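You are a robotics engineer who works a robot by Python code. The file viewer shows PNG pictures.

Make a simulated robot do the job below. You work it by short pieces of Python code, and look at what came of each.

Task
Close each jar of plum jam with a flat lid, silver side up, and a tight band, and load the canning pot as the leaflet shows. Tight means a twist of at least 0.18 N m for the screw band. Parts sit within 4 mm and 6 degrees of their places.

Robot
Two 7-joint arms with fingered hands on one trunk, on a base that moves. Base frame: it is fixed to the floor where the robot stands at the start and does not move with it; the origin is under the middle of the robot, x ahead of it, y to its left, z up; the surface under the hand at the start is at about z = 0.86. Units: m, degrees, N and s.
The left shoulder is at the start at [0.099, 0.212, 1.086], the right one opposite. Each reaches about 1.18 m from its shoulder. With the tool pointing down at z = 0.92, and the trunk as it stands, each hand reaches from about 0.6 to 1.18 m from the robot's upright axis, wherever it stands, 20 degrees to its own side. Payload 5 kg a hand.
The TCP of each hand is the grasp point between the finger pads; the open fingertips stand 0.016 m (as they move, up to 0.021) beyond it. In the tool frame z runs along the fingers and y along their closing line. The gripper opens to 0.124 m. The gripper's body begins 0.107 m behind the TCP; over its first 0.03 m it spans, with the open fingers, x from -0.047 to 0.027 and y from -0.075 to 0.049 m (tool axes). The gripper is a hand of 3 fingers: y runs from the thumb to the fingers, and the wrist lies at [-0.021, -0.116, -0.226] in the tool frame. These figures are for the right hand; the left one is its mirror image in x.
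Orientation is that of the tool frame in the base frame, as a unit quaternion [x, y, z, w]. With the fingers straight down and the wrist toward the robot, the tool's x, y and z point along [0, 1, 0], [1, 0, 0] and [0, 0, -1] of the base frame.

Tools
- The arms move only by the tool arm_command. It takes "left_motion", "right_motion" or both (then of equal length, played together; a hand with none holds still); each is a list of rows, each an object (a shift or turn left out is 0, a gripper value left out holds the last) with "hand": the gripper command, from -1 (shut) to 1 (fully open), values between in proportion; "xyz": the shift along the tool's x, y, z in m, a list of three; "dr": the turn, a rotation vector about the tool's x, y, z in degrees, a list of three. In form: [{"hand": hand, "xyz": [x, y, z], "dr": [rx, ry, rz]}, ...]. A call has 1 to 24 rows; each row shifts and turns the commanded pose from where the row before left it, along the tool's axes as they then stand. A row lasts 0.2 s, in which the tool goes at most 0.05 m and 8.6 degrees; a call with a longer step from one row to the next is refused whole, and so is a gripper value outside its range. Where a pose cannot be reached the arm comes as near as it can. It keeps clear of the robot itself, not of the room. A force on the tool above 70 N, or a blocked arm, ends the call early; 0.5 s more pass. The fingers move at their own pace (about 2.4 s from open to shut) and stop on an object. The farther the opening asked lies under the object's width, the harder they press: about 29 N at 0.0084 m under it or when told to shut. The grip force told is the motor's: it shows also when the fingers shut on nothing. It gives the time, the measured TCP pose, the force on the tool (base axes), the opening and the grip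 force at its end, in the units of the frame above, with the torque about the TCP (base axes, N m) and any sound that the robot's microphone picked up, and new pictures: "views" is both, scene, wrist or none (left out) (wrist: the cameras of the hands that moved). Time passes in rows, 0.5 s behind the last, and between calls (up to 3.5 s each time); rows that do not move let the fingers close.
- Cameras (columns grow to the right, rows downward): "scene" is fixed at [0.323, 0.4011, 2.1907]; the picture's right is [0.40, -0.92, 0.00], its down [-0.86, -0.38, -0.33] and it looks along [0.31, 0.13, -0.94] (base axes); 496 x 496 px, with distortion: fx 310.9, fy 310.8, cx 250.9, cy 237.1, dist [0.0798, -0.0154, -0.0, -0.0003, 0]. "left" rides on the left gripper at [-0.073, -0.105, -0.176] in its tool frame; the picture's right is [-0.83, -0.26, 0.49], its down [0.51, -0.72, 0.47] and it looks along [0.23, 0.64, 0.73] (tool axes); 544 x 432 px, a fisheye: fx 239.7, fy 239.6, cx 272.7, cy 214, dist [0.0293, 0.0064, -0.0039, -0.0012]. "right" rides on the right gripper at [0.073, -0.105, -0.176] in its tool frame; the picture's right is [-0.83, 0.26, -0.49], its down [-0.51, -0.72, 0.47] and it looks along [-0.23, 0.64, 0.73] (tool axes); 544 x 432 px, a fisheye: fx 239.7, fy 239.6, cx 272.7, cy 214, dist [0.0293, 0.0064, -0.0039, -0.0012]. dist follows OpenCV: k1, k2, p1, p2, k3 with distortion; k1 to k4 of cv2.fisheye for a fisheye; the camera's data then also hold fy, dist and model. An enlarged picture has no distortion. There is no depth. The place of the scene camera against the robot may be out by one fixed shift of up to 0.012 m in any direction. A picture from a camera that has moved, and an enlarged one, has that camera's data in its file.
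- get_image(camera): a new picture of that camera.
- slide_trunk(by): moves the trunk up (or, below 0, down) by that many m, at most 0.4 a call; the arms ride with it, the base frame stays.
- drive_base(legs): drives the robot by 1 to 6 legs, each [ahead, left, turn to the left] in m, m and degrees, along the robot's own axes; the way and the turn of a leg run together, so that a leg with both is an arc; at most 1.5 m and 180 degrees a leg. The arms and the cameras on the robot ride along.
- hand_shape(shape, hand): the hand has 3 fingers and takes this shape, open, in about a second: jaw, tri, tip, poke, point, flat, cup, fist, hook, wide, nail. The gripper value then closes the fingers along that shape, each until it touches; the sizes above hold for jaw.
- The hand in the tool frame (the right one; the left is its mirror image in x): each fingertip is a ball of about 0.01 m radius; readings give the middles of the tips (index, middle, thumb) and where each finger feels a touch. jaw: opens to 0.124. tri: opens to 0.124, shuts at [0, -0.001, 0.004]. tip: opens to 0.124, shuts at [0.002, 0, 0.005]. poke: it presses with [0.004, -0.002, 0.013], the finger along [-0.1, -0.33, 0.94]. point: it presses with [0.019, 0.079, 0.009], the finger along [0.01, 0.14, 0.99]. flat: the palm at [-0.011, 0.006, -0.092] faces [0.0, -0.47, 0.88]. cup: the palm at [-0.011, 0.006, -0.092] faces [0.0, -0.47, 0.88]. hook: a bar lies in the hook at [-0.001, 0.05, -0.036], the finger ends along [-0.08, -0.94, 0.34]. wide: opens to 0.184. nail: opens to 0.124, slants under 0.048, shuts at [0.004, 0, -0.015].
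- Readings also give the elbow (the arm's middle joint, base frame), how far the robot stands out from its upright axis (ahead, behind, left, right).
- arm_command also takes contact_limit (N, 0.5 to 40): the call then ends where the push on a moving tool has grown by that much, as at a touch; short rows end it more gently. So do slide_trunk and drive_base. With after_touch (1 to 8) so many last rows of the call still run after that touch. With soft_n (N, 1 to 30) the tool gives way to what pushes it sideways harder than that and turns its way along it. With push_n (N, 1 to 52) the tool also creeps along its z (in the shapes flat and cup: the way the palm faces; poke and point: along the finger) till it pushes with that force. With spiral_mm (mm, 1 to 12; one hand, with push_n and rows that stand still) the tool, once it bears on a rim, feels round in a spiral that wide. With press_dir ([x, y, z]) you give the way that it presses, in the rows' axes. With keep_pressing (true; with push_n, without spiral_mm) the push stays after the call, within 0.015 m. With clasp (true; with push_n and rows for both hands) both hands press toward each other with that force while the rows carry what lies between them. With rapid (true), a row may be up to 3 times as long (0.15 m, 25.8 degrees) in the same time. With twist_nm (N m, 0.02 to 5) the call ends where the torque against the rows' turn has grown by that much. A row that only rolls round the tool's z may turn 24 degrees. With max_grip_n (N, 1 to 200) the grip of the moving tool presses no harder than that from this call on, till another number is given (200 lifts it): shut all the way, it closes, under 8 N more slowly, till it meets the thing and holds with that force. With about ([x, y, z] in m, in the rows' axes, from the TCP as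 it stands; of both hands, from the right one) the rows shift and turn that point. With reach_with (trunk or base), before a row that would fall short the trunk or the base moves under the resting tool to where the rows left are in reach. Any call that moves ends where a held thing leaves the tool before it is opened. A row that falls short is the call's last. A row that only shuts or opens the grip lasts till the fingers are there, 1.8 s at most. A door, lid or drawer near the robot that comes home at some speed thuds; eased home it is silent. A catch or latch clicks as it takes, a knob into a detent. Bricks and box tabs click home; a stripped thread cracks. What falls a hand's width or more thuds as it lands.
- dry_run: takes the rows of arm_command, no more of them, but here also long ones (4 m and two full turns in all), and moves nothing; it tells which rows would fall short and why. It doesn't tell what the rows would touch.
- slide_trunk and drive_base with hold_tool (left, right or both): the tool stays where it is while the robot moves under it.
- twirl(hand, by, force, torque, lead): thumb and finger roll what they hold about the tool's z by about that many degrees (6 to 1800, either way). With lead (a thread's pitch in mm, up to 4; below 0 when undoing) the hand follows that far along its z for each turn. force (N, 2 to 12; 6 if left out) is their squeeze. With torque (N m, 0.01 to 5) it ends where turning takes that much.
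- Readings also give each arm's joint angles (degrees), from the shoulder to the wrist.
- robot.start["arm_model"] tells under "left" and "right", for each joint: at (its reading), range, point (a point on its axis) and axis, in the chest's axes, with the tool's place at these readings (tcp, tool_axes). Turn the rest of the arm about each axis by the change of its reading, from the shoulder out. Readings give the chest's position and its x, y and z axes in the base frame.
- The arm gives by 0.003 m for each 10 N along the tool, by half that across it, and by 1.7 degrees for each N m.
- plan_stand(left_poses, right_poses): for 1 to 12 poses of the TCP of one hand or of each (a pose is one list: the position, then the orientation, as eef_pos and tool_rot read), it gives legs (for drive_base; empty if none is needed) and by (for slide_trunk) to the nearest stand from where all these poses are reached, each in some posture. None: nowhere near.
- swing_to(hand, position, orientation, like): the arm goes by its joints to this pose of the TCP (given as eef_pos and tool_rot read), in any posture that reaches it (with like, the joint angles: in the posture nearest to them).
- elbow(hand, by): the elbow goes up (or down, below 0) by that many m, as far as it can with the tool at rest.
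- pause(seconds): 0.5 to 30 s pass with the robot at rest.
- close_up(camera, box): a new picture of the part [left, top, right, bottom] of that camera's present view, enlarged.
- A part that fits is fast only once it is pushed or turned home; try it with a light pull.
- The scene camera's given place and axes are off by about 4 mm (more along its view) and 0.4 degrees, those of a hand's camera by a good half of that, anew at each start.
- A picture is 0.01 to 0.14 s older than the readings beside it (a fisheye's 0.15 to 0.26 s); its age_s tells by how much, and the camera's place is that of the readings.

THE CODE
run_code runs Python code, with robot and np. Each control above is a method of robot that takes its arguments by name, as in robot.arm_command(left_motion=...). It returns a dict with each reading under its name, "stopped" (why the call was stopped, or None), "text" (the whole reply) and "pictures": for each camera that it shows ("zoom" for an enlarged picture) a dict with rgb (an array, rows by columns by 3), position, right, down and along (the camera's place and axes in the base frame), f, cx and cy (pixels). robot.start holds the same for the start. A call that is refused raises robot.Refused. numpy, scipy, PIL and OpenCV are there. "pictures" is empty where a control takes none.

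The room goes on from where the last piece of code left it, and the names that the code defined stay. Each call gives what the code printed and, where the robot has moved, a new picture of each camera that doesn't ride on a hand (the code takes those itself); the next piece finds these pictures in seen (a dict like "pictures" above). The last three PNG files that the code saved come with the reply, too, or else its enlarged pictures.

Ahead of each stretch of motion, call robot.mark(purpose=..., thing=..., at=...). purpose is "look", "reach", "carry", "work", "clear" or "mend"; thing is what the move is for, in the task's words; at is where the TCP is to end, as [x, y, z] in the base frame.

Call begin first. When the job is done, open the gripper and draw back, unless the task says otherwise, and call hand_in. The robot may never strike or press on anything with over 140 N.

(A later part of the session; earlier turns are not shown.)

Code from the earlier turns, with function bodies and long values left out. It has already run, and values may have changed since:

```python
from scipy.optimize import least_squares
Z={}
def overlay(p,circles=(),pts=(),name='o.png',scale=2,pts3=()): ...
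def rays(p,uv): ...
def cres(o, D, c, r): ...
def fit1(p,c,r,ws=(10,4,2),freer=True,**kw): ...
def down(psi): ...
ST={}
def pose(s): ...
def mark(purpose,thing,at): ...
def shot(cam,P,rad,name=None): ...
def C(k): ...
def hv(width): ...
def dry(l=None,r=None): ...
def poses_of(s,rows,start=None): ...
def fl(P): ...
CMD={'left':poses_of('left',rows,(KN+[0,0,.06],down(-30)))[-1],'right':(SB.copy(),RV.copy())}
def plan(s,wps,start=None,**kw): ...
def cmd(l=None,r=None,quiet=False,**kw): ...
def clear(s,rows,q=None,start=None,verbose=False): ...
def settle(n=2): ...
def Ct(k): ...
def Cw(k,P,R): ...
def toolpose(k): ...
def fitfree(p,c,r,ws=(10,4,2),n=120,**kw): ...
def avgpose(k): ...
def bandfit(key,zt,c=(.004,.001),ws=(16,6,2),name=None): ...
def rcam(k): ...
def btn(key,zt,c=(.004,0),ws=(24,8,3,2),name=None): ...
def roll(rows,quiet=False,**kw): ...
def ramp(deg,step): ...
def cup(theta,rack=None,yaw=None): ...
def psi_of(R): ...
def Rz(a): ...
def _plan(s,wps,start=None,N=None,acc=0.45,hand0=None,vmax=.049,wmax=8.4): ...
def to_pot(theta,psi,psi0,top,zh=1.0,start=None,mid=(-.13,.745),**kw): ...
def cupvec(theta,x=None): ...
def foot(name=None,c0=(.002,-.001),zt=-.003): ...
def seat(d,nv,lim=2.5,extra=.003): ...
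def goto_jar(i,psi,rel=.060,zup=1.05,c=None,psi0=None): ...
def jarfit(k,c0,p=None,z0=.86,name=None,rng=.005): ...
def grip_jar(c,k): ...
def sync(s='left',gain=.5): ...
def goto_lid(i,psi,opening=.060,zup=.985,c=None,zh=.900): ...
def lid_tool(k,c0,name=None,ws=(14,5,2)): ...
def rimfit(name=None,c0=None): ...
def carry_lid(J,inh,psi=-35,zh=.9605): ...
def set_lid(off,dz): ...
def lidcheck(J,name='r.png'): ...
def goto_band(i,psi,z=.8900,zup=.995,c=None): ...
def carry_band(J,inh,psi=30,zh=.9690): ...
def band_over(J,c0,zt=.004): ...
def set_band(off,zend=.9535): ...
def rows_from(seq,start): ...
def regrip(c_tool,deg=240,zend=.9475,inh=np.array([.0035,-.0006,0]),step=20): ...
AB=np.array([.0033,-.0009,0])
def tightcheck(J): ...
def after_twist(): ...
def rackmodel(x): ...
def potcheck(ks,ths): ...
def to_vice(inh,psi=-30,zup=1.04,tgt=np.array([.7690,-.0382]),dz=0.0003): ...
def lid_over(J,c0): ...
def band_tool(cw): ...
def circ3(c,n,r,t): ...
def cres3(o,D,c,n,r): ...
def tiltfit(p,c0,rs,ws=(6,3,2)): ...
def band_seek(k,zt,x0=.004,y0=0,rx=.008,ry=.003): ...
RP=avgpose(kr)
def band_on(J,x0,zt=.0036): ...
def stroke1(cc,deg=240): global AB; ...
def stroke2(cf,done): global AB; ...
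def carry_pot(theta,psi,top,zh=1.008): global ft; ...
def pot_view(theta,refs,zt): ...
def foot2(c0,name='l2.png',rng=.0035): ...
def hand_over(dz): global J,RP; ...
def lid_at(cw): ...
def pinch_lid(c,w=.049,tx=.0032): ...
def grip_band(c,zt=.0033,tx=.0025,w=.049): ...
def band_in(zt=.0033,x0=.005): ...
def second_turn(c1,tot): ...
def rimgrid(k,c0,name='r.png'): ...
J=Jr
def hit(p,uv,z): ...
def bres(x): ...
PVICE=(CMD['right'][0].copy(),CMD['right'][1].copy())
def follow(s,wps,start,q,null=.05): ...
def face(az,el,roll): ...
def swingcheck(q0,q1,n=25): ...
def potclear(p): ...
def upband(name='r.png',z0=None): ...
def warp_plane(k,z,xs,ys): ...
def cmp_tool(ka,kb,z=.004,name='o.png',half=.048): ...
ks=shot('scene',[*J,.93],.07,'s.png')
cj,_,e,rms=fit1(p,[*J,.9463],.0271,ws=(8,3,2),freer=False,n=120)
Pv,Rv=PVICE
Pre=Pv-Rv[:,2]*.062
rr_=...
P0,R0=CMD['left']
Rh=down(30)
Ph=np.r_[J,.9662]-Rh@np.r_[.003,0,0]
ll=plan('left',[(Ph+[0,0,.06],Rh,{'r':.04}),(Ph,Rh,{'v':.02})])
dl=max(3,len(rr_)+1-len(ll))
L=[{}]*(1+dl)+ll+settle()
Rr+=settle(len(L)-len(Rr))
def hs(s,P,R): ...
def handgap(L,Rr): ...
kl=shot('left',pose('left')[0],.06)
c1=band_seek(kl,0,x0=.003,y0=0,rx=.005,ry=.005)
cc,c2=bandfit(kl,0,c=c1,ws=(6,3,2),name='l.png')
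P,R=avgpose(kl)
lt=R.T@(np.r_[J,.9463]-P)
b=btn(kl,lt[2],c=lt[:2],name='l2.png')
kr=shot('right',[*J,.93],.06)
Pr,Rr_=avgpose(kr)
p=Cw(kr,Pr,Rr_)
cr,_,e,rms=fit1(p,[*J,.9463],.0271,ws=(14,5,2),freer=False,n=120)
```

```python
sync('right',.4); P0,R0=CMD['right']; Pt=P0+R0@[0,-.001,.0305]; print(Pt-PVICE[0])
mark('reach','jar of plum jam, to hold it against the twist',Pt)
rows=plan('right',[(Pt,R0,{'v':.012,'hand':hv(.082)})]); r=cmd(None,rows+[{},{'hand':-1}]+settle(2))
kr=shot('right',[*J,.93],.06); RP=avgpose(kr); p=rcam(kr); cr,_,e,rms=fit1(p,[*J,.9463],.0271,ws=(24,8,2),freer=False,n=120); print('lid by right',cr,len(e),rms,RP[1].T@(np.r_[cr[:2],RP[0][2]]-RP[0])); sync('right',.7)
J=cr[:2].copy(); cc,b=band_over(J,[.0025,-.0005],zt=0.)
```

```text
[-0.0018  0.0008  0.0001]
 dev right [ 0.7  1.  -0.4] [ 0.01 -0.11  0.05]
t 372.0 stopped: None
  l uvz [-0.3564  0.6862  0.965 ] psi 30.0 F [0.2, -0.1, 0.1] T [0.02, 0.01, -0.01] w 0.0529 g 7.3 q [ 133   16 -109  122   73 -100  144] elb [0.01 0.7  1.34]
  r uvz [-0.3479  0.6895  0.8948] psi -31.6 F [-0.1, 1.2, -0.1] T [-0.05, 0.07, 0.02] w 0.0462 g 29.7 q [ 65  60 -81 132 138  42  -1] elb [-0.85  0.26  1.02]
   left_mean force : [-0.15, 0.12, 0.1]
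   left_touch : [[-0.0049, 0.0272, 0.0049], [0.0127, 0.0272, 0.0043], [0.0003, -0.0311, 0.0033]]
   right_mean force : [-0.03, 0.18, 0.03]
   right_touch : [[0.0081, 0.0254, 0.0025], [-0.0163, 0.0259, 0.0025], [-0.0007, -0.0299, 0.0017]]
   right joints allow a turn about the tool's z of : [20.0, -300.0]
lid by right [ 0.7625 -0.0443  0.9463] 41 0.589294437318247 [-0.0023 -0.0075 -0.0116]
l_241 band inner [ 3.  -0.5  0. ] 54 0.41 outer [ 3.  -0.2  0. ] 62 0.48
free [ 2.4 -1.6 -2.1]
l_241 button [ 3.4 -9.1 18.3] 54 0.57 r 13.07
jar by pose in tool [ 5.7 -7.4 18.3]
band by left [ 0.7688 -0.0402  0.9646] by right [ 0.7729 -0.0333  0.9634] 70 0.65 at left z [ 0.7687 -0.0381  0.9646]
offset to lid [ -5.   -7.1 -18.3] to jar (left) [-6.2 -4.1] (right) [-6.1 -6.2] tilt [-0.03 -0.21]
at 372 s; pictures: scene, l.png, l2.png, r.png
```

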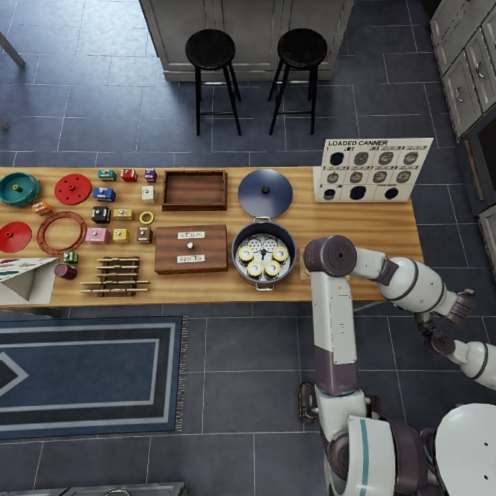

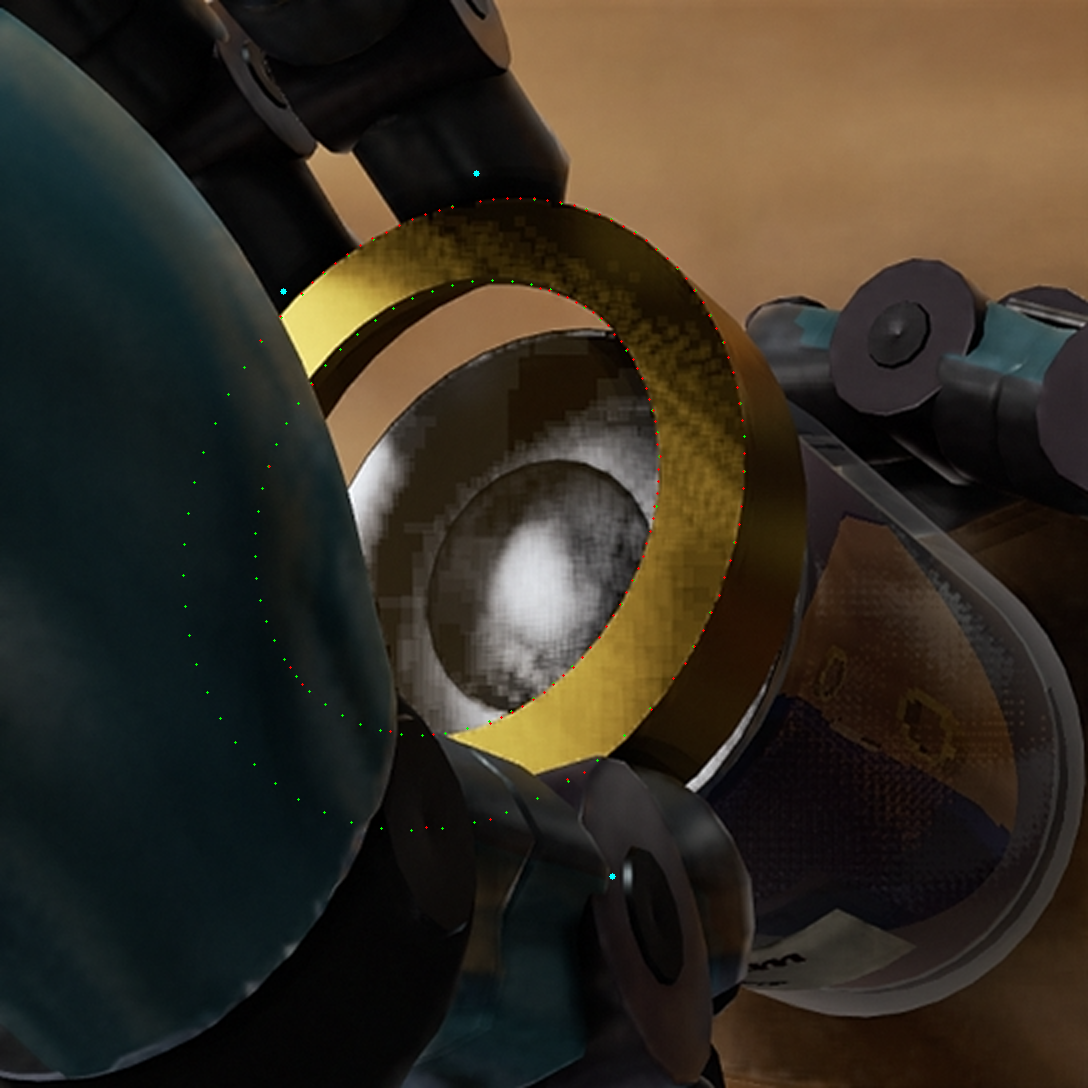

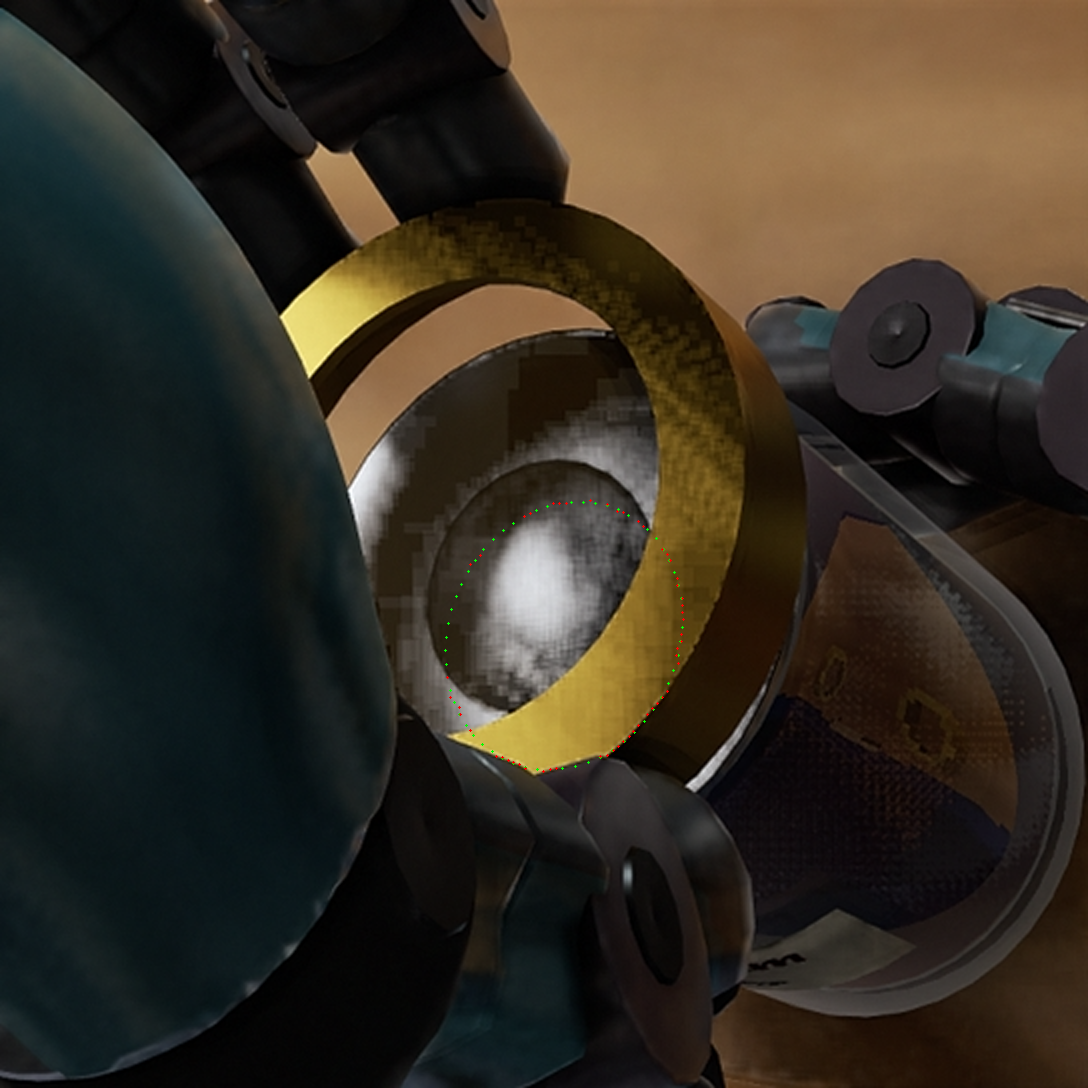

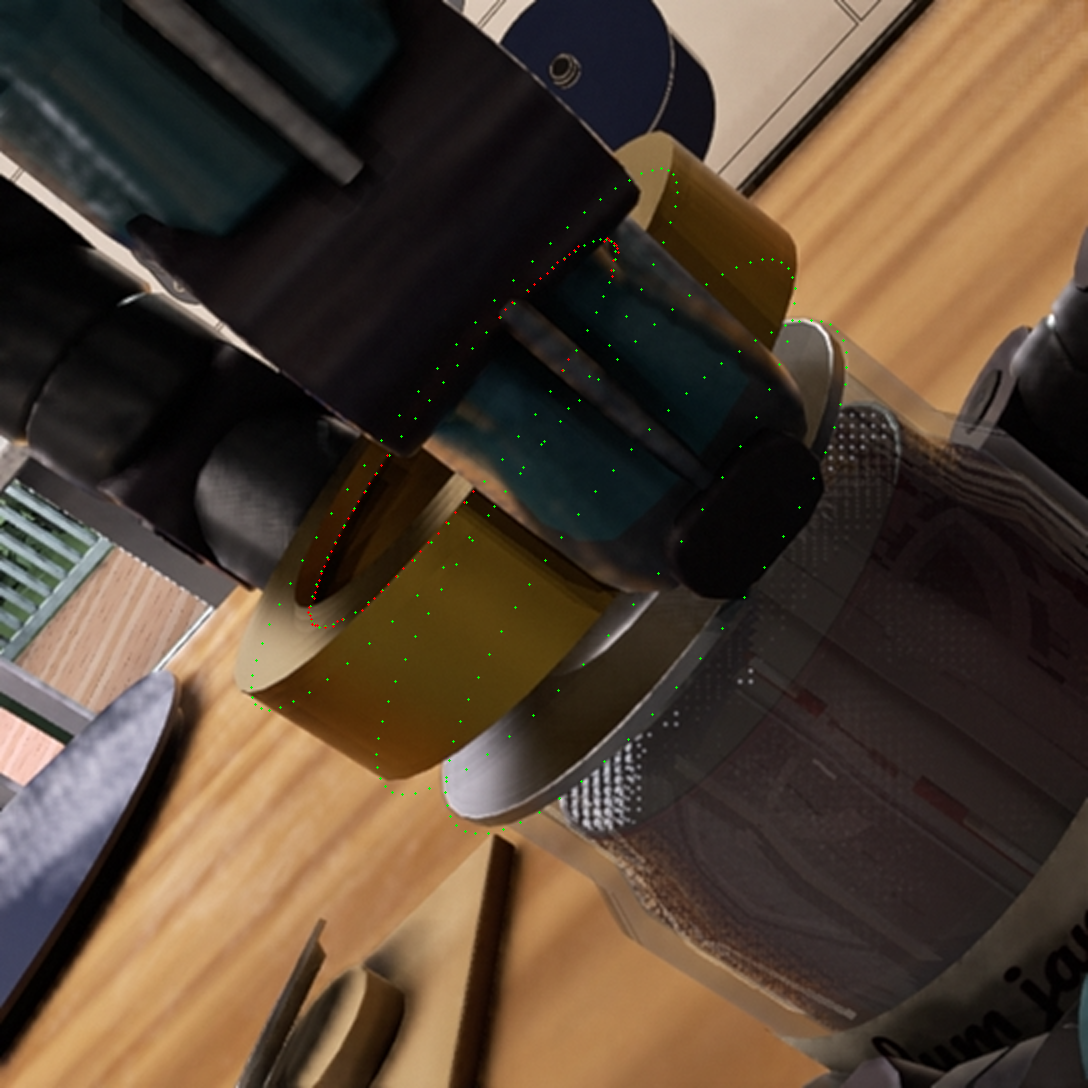

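```python
kl='l_241'; P,R=avgpose(kl); b=btn(kl,.0183,c=[.0036,-.003],name='l2.png'); cc,c2=bandfit(kl,0.,c=[.0025,-.0005],ws=(6,3,2)); x=tiltfit(Ct(kl),cc,(.022,.0305))
print('lid by left',P+R@b)
kr=[x for x in Z if x.startswith('r_')][-1]; p=rcam(kr)
def pick(p,pts,z,r,c0):
    D=rays(p,np.array(pts,float)/2); s=least_squares(lambda x:cres(p['position'],D,[x[0],x[1],x[2]],r)*p['f'],[*c0,z],x_scale=1e-3); return s.x,s.fun
lp,f1=pick(p,[(444,778),(452,808),(480,820),(530,806),(600,752),(832,370),(828,335),(808,320),(790,324),(818,440)],.9463,.0271,[.766,-.04]); print(lp,f1.round(1))
bp,f2=pick(p,[(236,672),(243,692),(300,676),(380,606),(660,132),(676,150),(668,185),(625,150),(260,590)],.9646,.0305,[.768,-.04]); print(bp,f2.round(1))
lp2,e,rms=fitfree(p,lp,.0271,ws=(3,2)); bp2,e2,rms2=fitfree(p,bp,.0305,ws=(3,2)); print(lp2,len(e),bp2,len(e2)); print('right cam: lid - band',(lp2-bp2)*1000)
overlay(p,[(bp2,.022),(bp2,.0305),(bp2-[0,0,.014],.0305),(lp2,.0271)],name='r.png')
print('left cam: offset to lid',((R@(b-[.0004,0,0]-cc))*1000).round(1))
```

```text
l_241 button [ 4.1 -3.7 18.3] 74 0.45 r 12.96
l_241 band inner [ 3.  -0.5  0. ] 54 0.42 outer [ 3.  -0.2  0. ] 62 0.47
centre [ 2.7 -1.2 -1.3] tilt [-0.3  0.3] rms 0.098 147
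lid by left [ 0.766  -0.0422  0.9463]
[ 0.7657 -0.0406  0.9454] [ 0.4 -0.3 -0.8  1.1  0.7 -1.4 -0.1  1.1 -0.4  0.3]
[ 0.7695 -0.0392  0.9665] [-0.6 -0.8  1.6  1.6  1.3 -0.5 -1.6 -0.2  1.5]
[ 0.7664 -0.0399  0.9454] 67 [ 0.7701 -0.0388  0.9668] 73
right cam: lid - band [ -3.7063  -1.1199 -21.3713]
left cam: offset to lid [ -2.4  -2.2 -18.3]
at 372 s; pictures: l2.png, r.png
```

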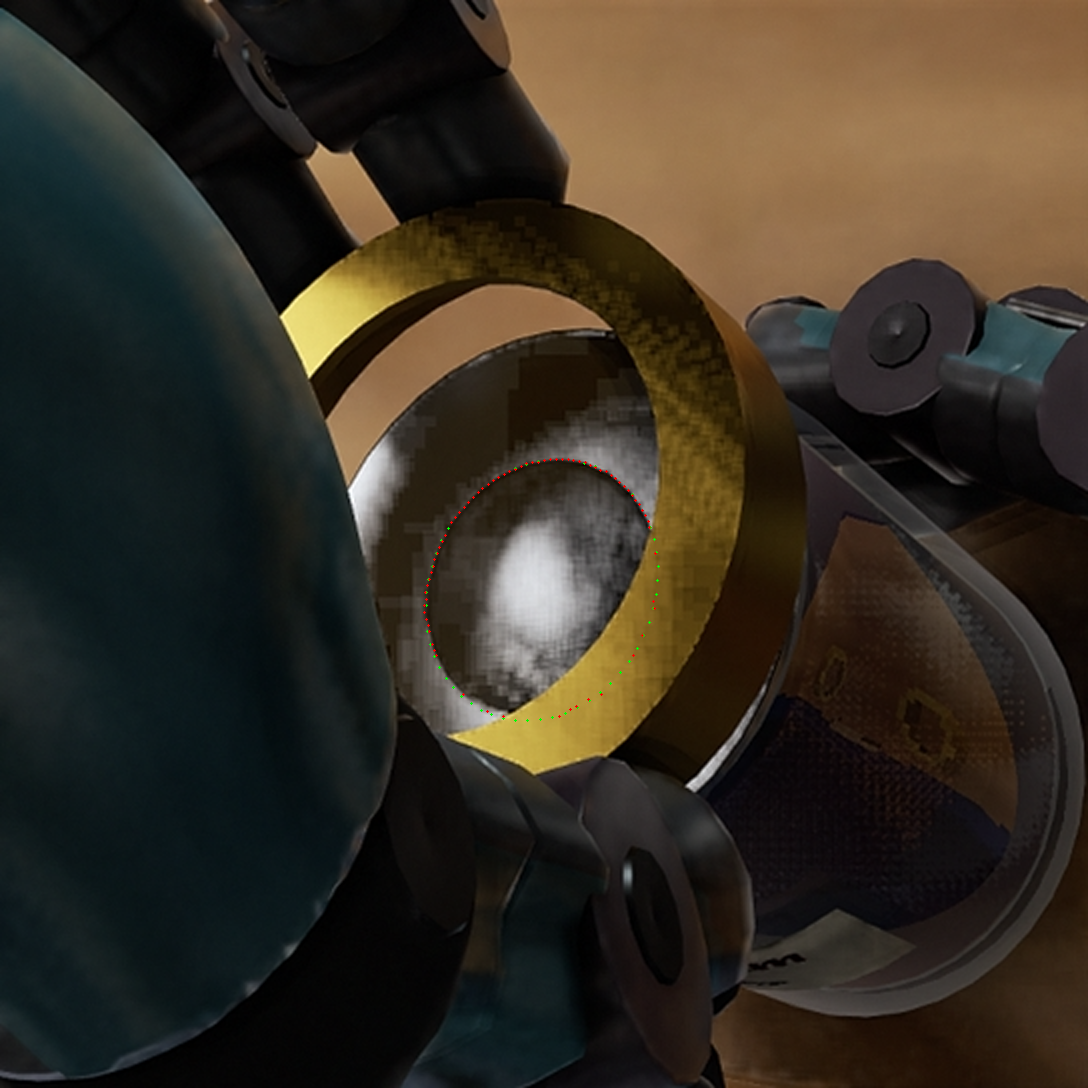

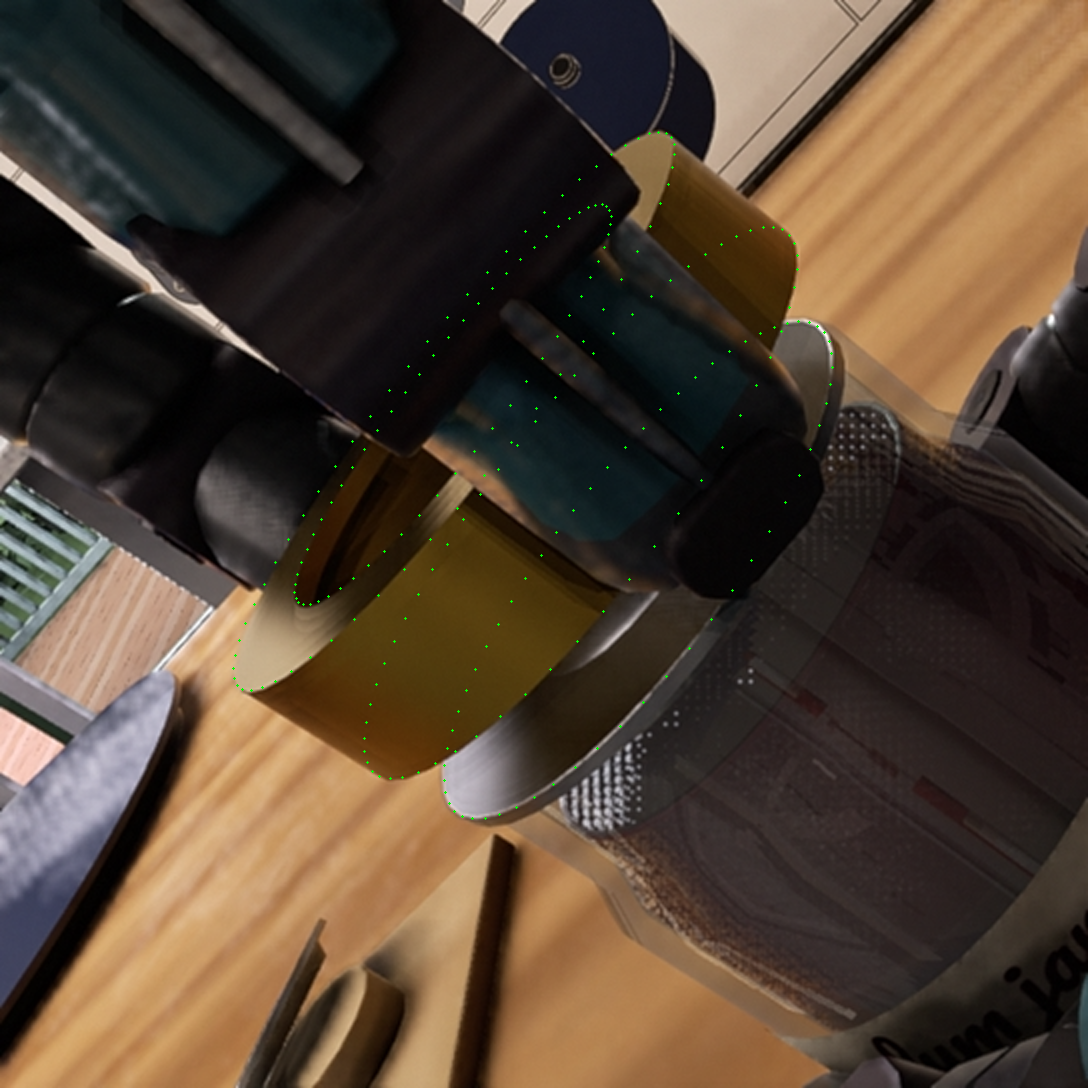

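```python
J=np.array([.7662,-.0408]); mark('carry','screw band',[*J,.950])
P0,R0=CMD['left']; off=np.array([-.0027,-.0005,0]); dz=-.0175
rows=[{'xyz':fl(R0.T@(off+[0,0,-.001]))},{'xyz':fl(R0.T@[0,0,-.002])}]+[{'xyz':fl(R0.T@[0,0,(dz+.003)/5])} for _ in range(5)]
r=cmd(rows,contact_limit=3); cc=band_on(J,.003,zt=-.001)
kr=[x for x in Z if x.startswith('r_')][-1]; p=rcam(kr); c,e,rms=fitfree(p,[.7666,-.040,.9515],.0305,ws=(14,5,2)); print('band by right',c,len(e),rms); overlay(p,[(c,.022),(c,.0305),(c-[0,0,.014],.0305)],pts=e,name='r.png')
```

```text
dev left [-0.7  2.4  0. ] [-0.02 -0.32 -0.3 ]
t 374.1 stopped: stopped in row 7 (left hand): the force on the tool changed by as much as was asked; the commanded pose now lies on the row's line, as far along as the tool got
  l uvz [-0.3547  0.6847  0.9509] psi 29.7 F [0.6, -0.5, 0.9] T [0.05, -0.07, 0.0] w 0.0531 g 8.4 q [ 131   16 -110  122   71 -100  145] elb [0.   0.7  1.33]
  r uvz [-0.3483  0.6893  0.8949] psi -31.8 F [-1.0, -0.1, -0.2] T [-0.01, 0.03, 0.02] w 0.0446 g 29.4 q [ 65  60 -81 131 137  42  -1] elb [-0.85  0.26  1.02]
   left_touch : [[-0.0058, 0.0288, 0.0052], [0.0134, 0.0257, 0.0038], [-0.0009, -0.0316, 0.0033]]
   right_touch : [[0.0082, 0.0251, 0.002], [-0.0153, 0.0242, 0.0031], [-0.0006, -0.0301, 0.0019]]
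   left joints allow a turn about the tool's z of : [110.0, -30.0]
   stopped in row 7 (left hand) : the force on the tool changed by as much as was asked; the commanded pose now lies on the row's line, as far along as the tool got
l_243 band inner [ 2.1 -0.7 -1. ] 59 0.52 outer [ 2.3 -0.6 -1. ] 64 0.56
l_243 button [ 2.5 -1.9  4.5] 97 0.42 r 13.0
[ 3.5673 -1.0264  4.4991]
centre [ 2.  -1.4 -1.9] tilt [-0.5  0.8] rms 0.105 147
band by right [ 0.7673 -0.0402  0.9526] 77 0.6428139831112044
at 374 s; pictures: scene, l.png, r.png
```

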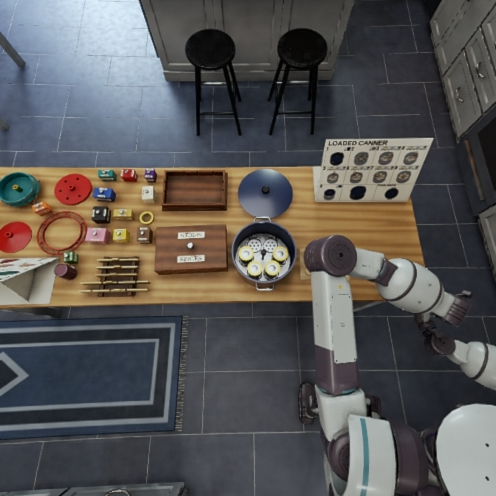

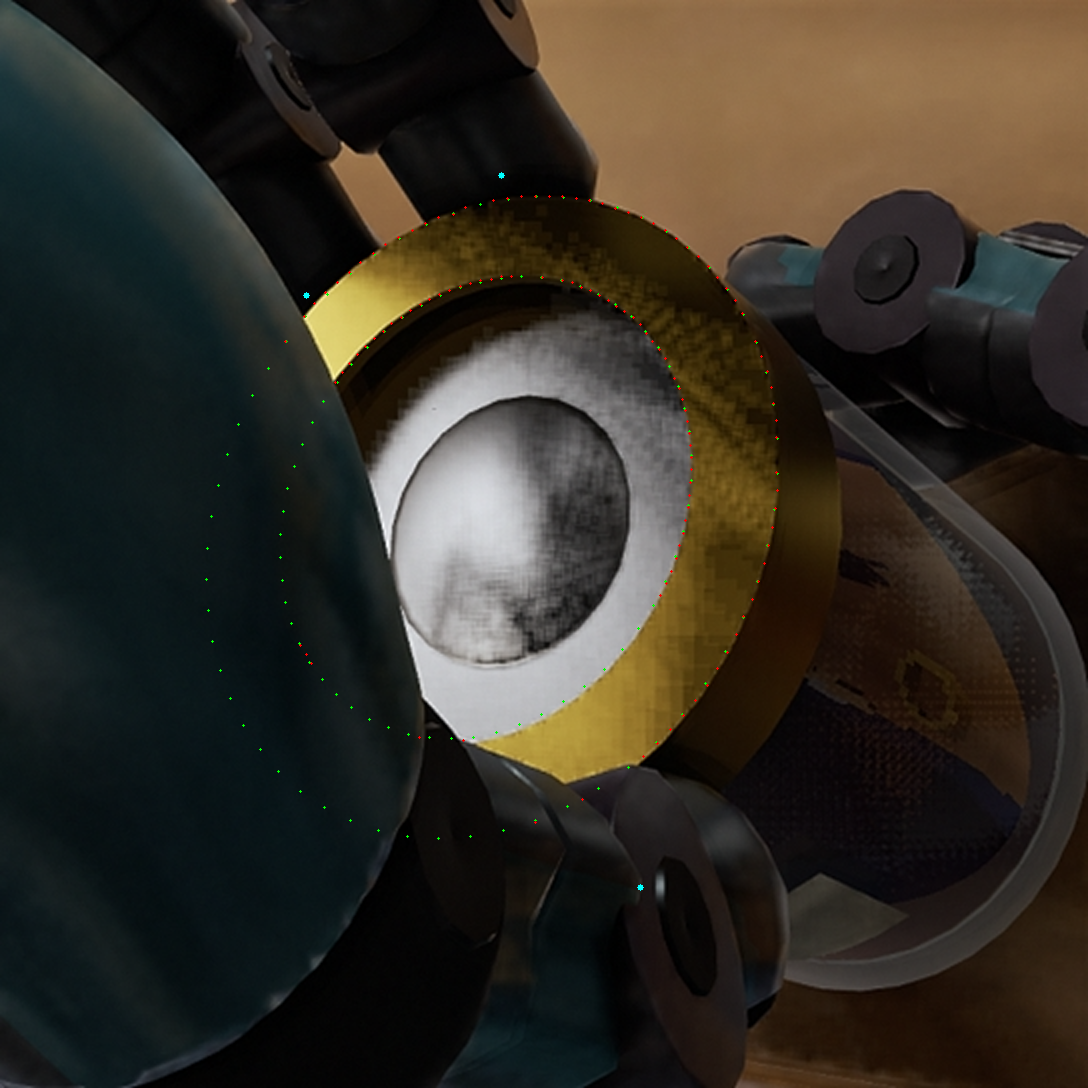

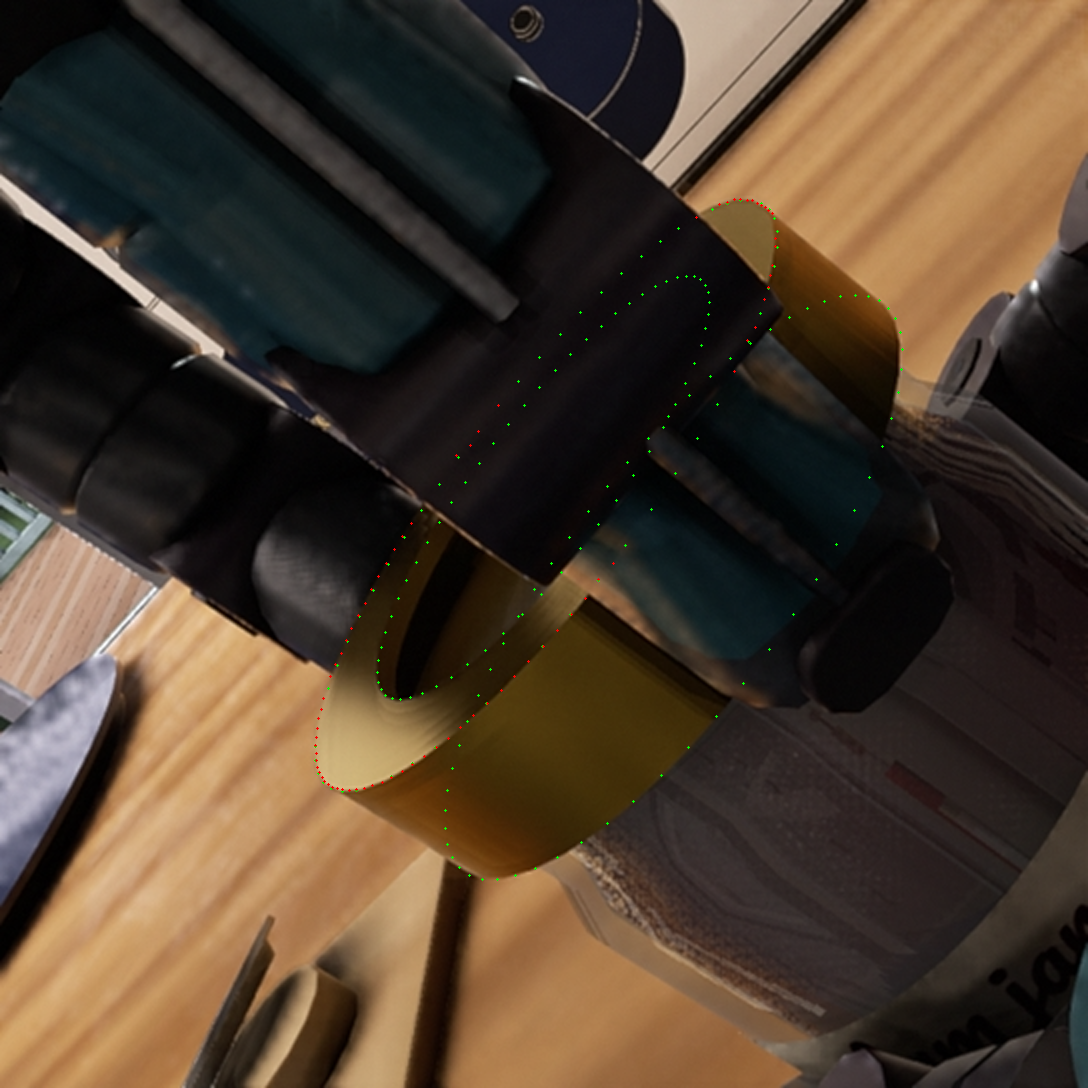

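```python
def stroke1(cc,deg=240,zt=.002):
    global AB
    AB=np.array([cc[0]-.0002,cc[1],0]); rad=np.hypot(*AB[:2]); step=min(16,np.degrees(.00195/rad))
    rows=ramp(deg,step)
    if len(rows)>24: rows=[{'dr':[0,0,a]} for a in [step*.6]+[step]*22+[step*.6]]
    tot=sum(r_['dr'][2] for r_ in rows); print(len(rows),'rows',tot)
    mark('work','screw band on jar of plum jam',CMD['left'][0])
    r=roll(rows,push_n=3,twist_nm=.25)
    kl=shot('left',pose('left')[0]+[0,0,-.01],.05); c0=band_seek(kl,zt,x0=cc[0]); c1,c2=bandfit(kl,zt,c=c0,ws=(6,3,2),name='l.png'); cf,e,rms=fitfree(Ct(kl),c1,.022,ws=(3,2)); print(cf*1000)
    kr=shot('right',[*J,.945],.045); p=rcam(kr); c,e,rms=fitfree(p,[*J,.9505],.022,ws=(14,5,2)); print('r inner',c,len(e),rms); overlay(p,[(c,.022),(c,.0305),(c-[0,0,.014],.0305)],pts=e,name='r.png')
    return tot,c1
d=dry([{'dr':[0,0,24]}]*10)
```

```text
10 rows; ['every row is in reach']
at 374 s; pictures: scene
```

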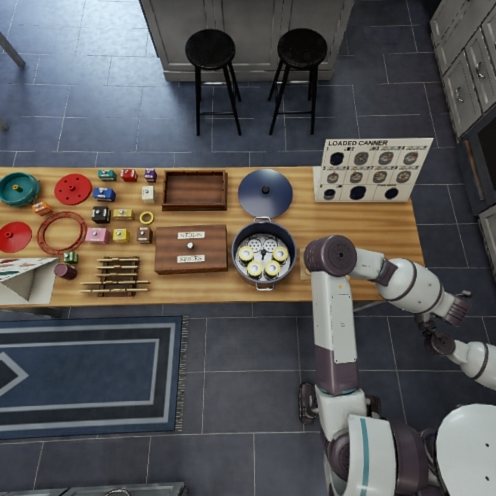

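```python
tot,c1=stroke1(np.array([.0023,-.0011,0]),zt=-.002)
```

```text
16 rows 240.0
 dev [-0.5  1.2  0.4] [ 0.69 -0.46 -0.22]
t 377.8 stopped: None
  l uvz [-0.3509  0.6816  0.9486] psi 149.8 F [1.6, -0.4, 1.3] T [-0.01, -0.02, 0.03] w 0.0532 g 7.8 q [ 116   17  -96   94  120 -104 -122] elb [0.01 0.71 1.22]
  r uvz [-0.348   0.6891  0.8947] psi -31.8 F [-1.7, 0.2, -0.9] T [-0.1, -0.06, -0.03] w 0.0435 g 28.9 q [ 65  60 -81 131 137  42  -1] elb [-0.86  0.26  1.03]
   left_touch : [[-0.0063, 0.0268, 0.005], [0.013, 0.0275, 0.0044], [-0.0013, -0.0307, 0.0032]]
   right_touch : [[0.0082, 0.0241, 0.0007], [-0.0154, 0.0244, 0.0024], [0.0013, -0.0305, 0.0024]]
   left joints allow a turn about the tool's z of : [60.0, -270.0]
l_245 band inner [ 3.5 -1.7 -2. ] 64 0.46 outer [ 3.6 -1.4 -2. ] 54 0.43
[ 3.5419 -1.5549 -1.7492]
r inner [ 0.7656 -0.0425  0.9506] 104 0.8345650373186491
at 378 s; pictures: scene, l.png, r.png
```

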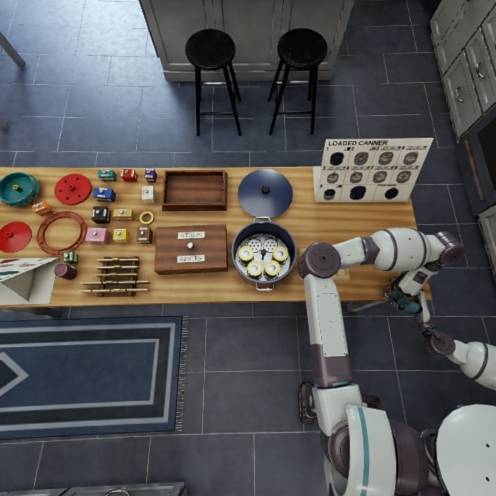

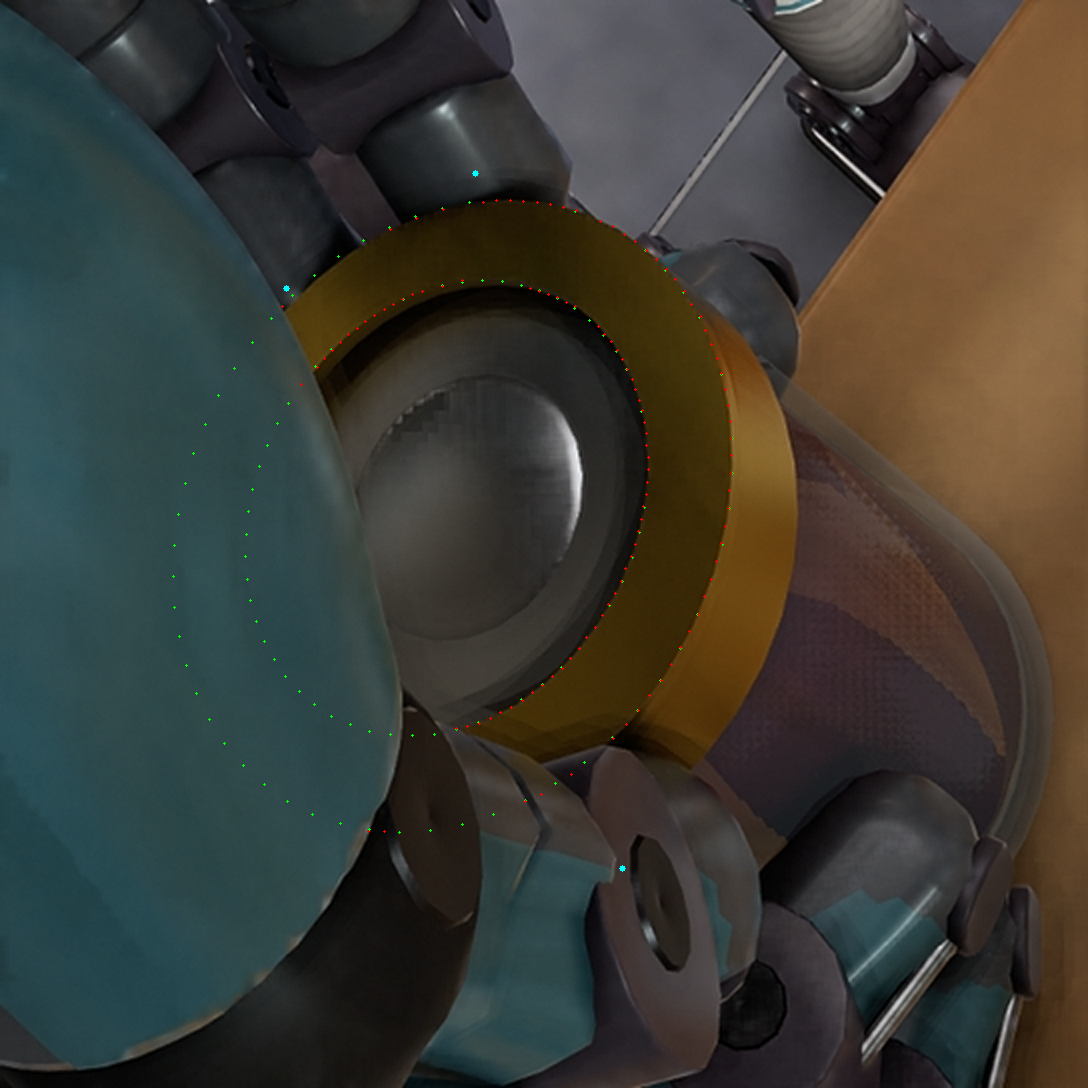

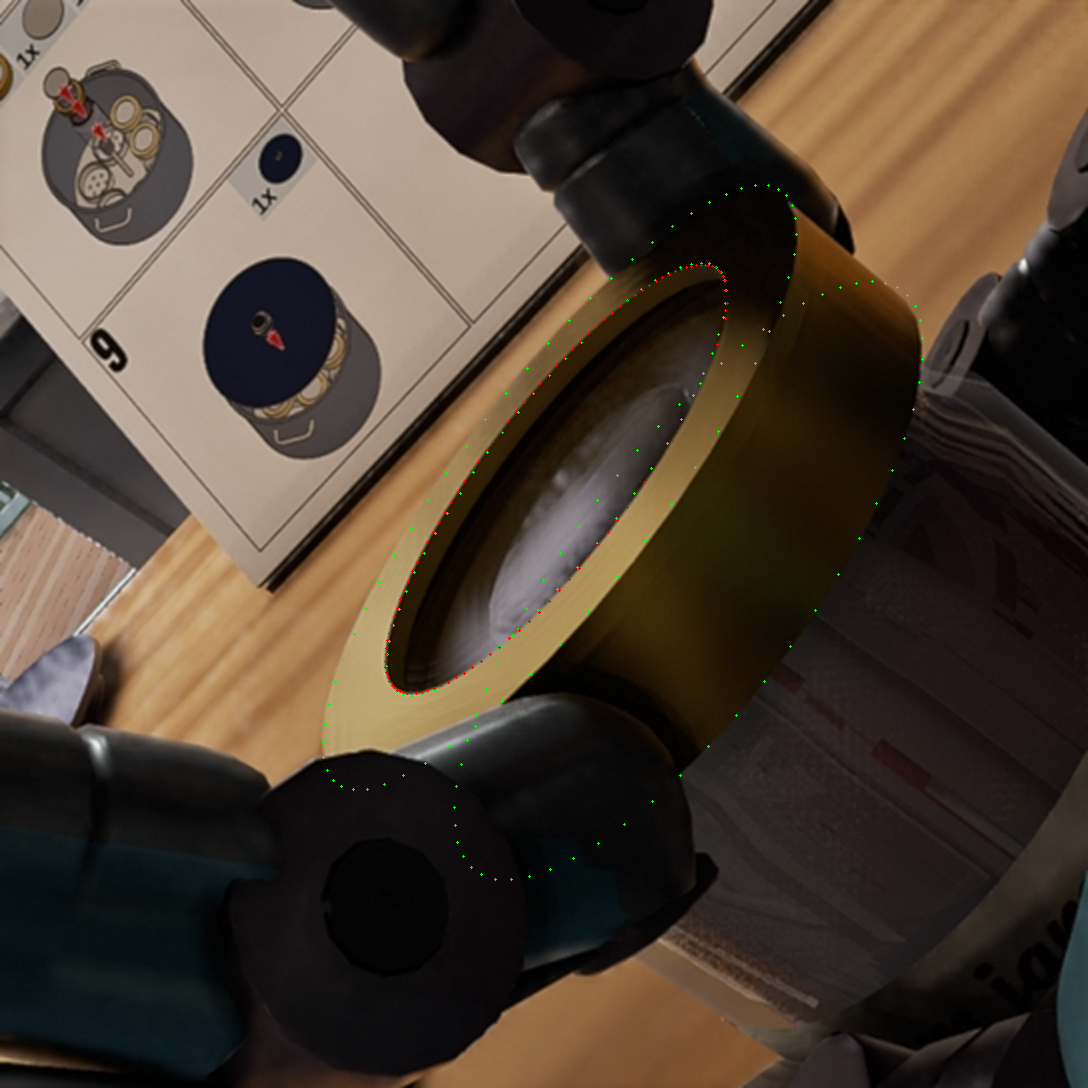

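```python
top=second_turn(c1,tot)
```

```text
dev left [ 0.5  0.4 -1. ] [ 0.16 -0.02  0.04]
t 382.6 stopped: None
  l uvz [-0.3567  0.6833  0.9478] psi 30.0 F [0.5, -0.4, -0.6] T [0.01, -0.01, -0.01] w 0.0726 g 0.0 q [ 124   17 -103  121   67 -107  142] elb [0.01 0.71 1.27]
  r uvz [-0.3479  0.6894  0.8946] psi -31.9 F [0.5, -0.7, 1.6] T [-0.11, 0.02, -0.02] w 0.0441 g 28.7 q [ 66  61 -81 132 138  42  -2] elb [-0.85  0.26  1.02]
   left_mean force : [-0.64, 0.77, -0.53]
   right_mean force : [0.19, 0.85, 2.52]
   right_touch : [[0.0076, 0.0246, -0.0004], [-0.0153, 0.0246, 0.0026], [0.0005, -0.03, 0.0019]]
   left joints allow a turn about the tool's z of : [300.0, -30.0]
l_247 band inner [ 3.1  1.  -3.2] 52 0.47 outer [ 3.2  1.1 -3.2] 49 0.44
[ 2.4043 -0.508  -5.6894]
shift [-0.2363  1.0513 -1.9216]
 dev [-0.2 -0.8  0.2] [ 0.1  -0.01  0.01]
t 388.6 stopped: stopped in row 20 (left hand): the torque grew by the amount asked; the commanded pose is now the measured one
  l uvz [-0.3512  0.6813  0.9476] psi 156.2 F [0.0, -2.1, 0.8] T [0.01, 0.03, 0.3] w 0.0499 g 16.6 q [ 115   18  -94   93  120 -103 -115] elb [0.02 0.71 1.21]
  r uvz [-0.3466  0.6899  0.8953] psi -32.8 F [-1.1, 1.6, 0.1] T [0.01, -0.03, -0.28] w 0.043 g 29.3 q [ 65  60 -81 132 138  44  -2] elb [-0.85  0.26  1.02]
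   left_touch : [[-0.0072, 0.0281, 0.0049], [0.0138, 0.0281, 0.0056], [0.0012, -0.0298, 0.0035]]
   right_touch : [[0.0083, 0.0223, 0.0006], [-0.0164, 0.0237, 0.0001], [0.0001, -0.03, -0.0021]]
   left joints allow a turn about the tool's z of : [70.0, -270.0]
   stopped in row 20 (left hand) : the torque grew by the amount asked; the commanded pose is now the measured one
r inner [ 0.7666 -0.0445  0.9476] 119 0.35
l_249 band inner [ 4.1 -0.1 -0.4] 69 0.38 outer [ 4.2 -0.1 -0.4] 64 0.39
[ 3.8327 -0.6103 -1.2311]
at 389 s; pictures: scene, r.png, l.png
```

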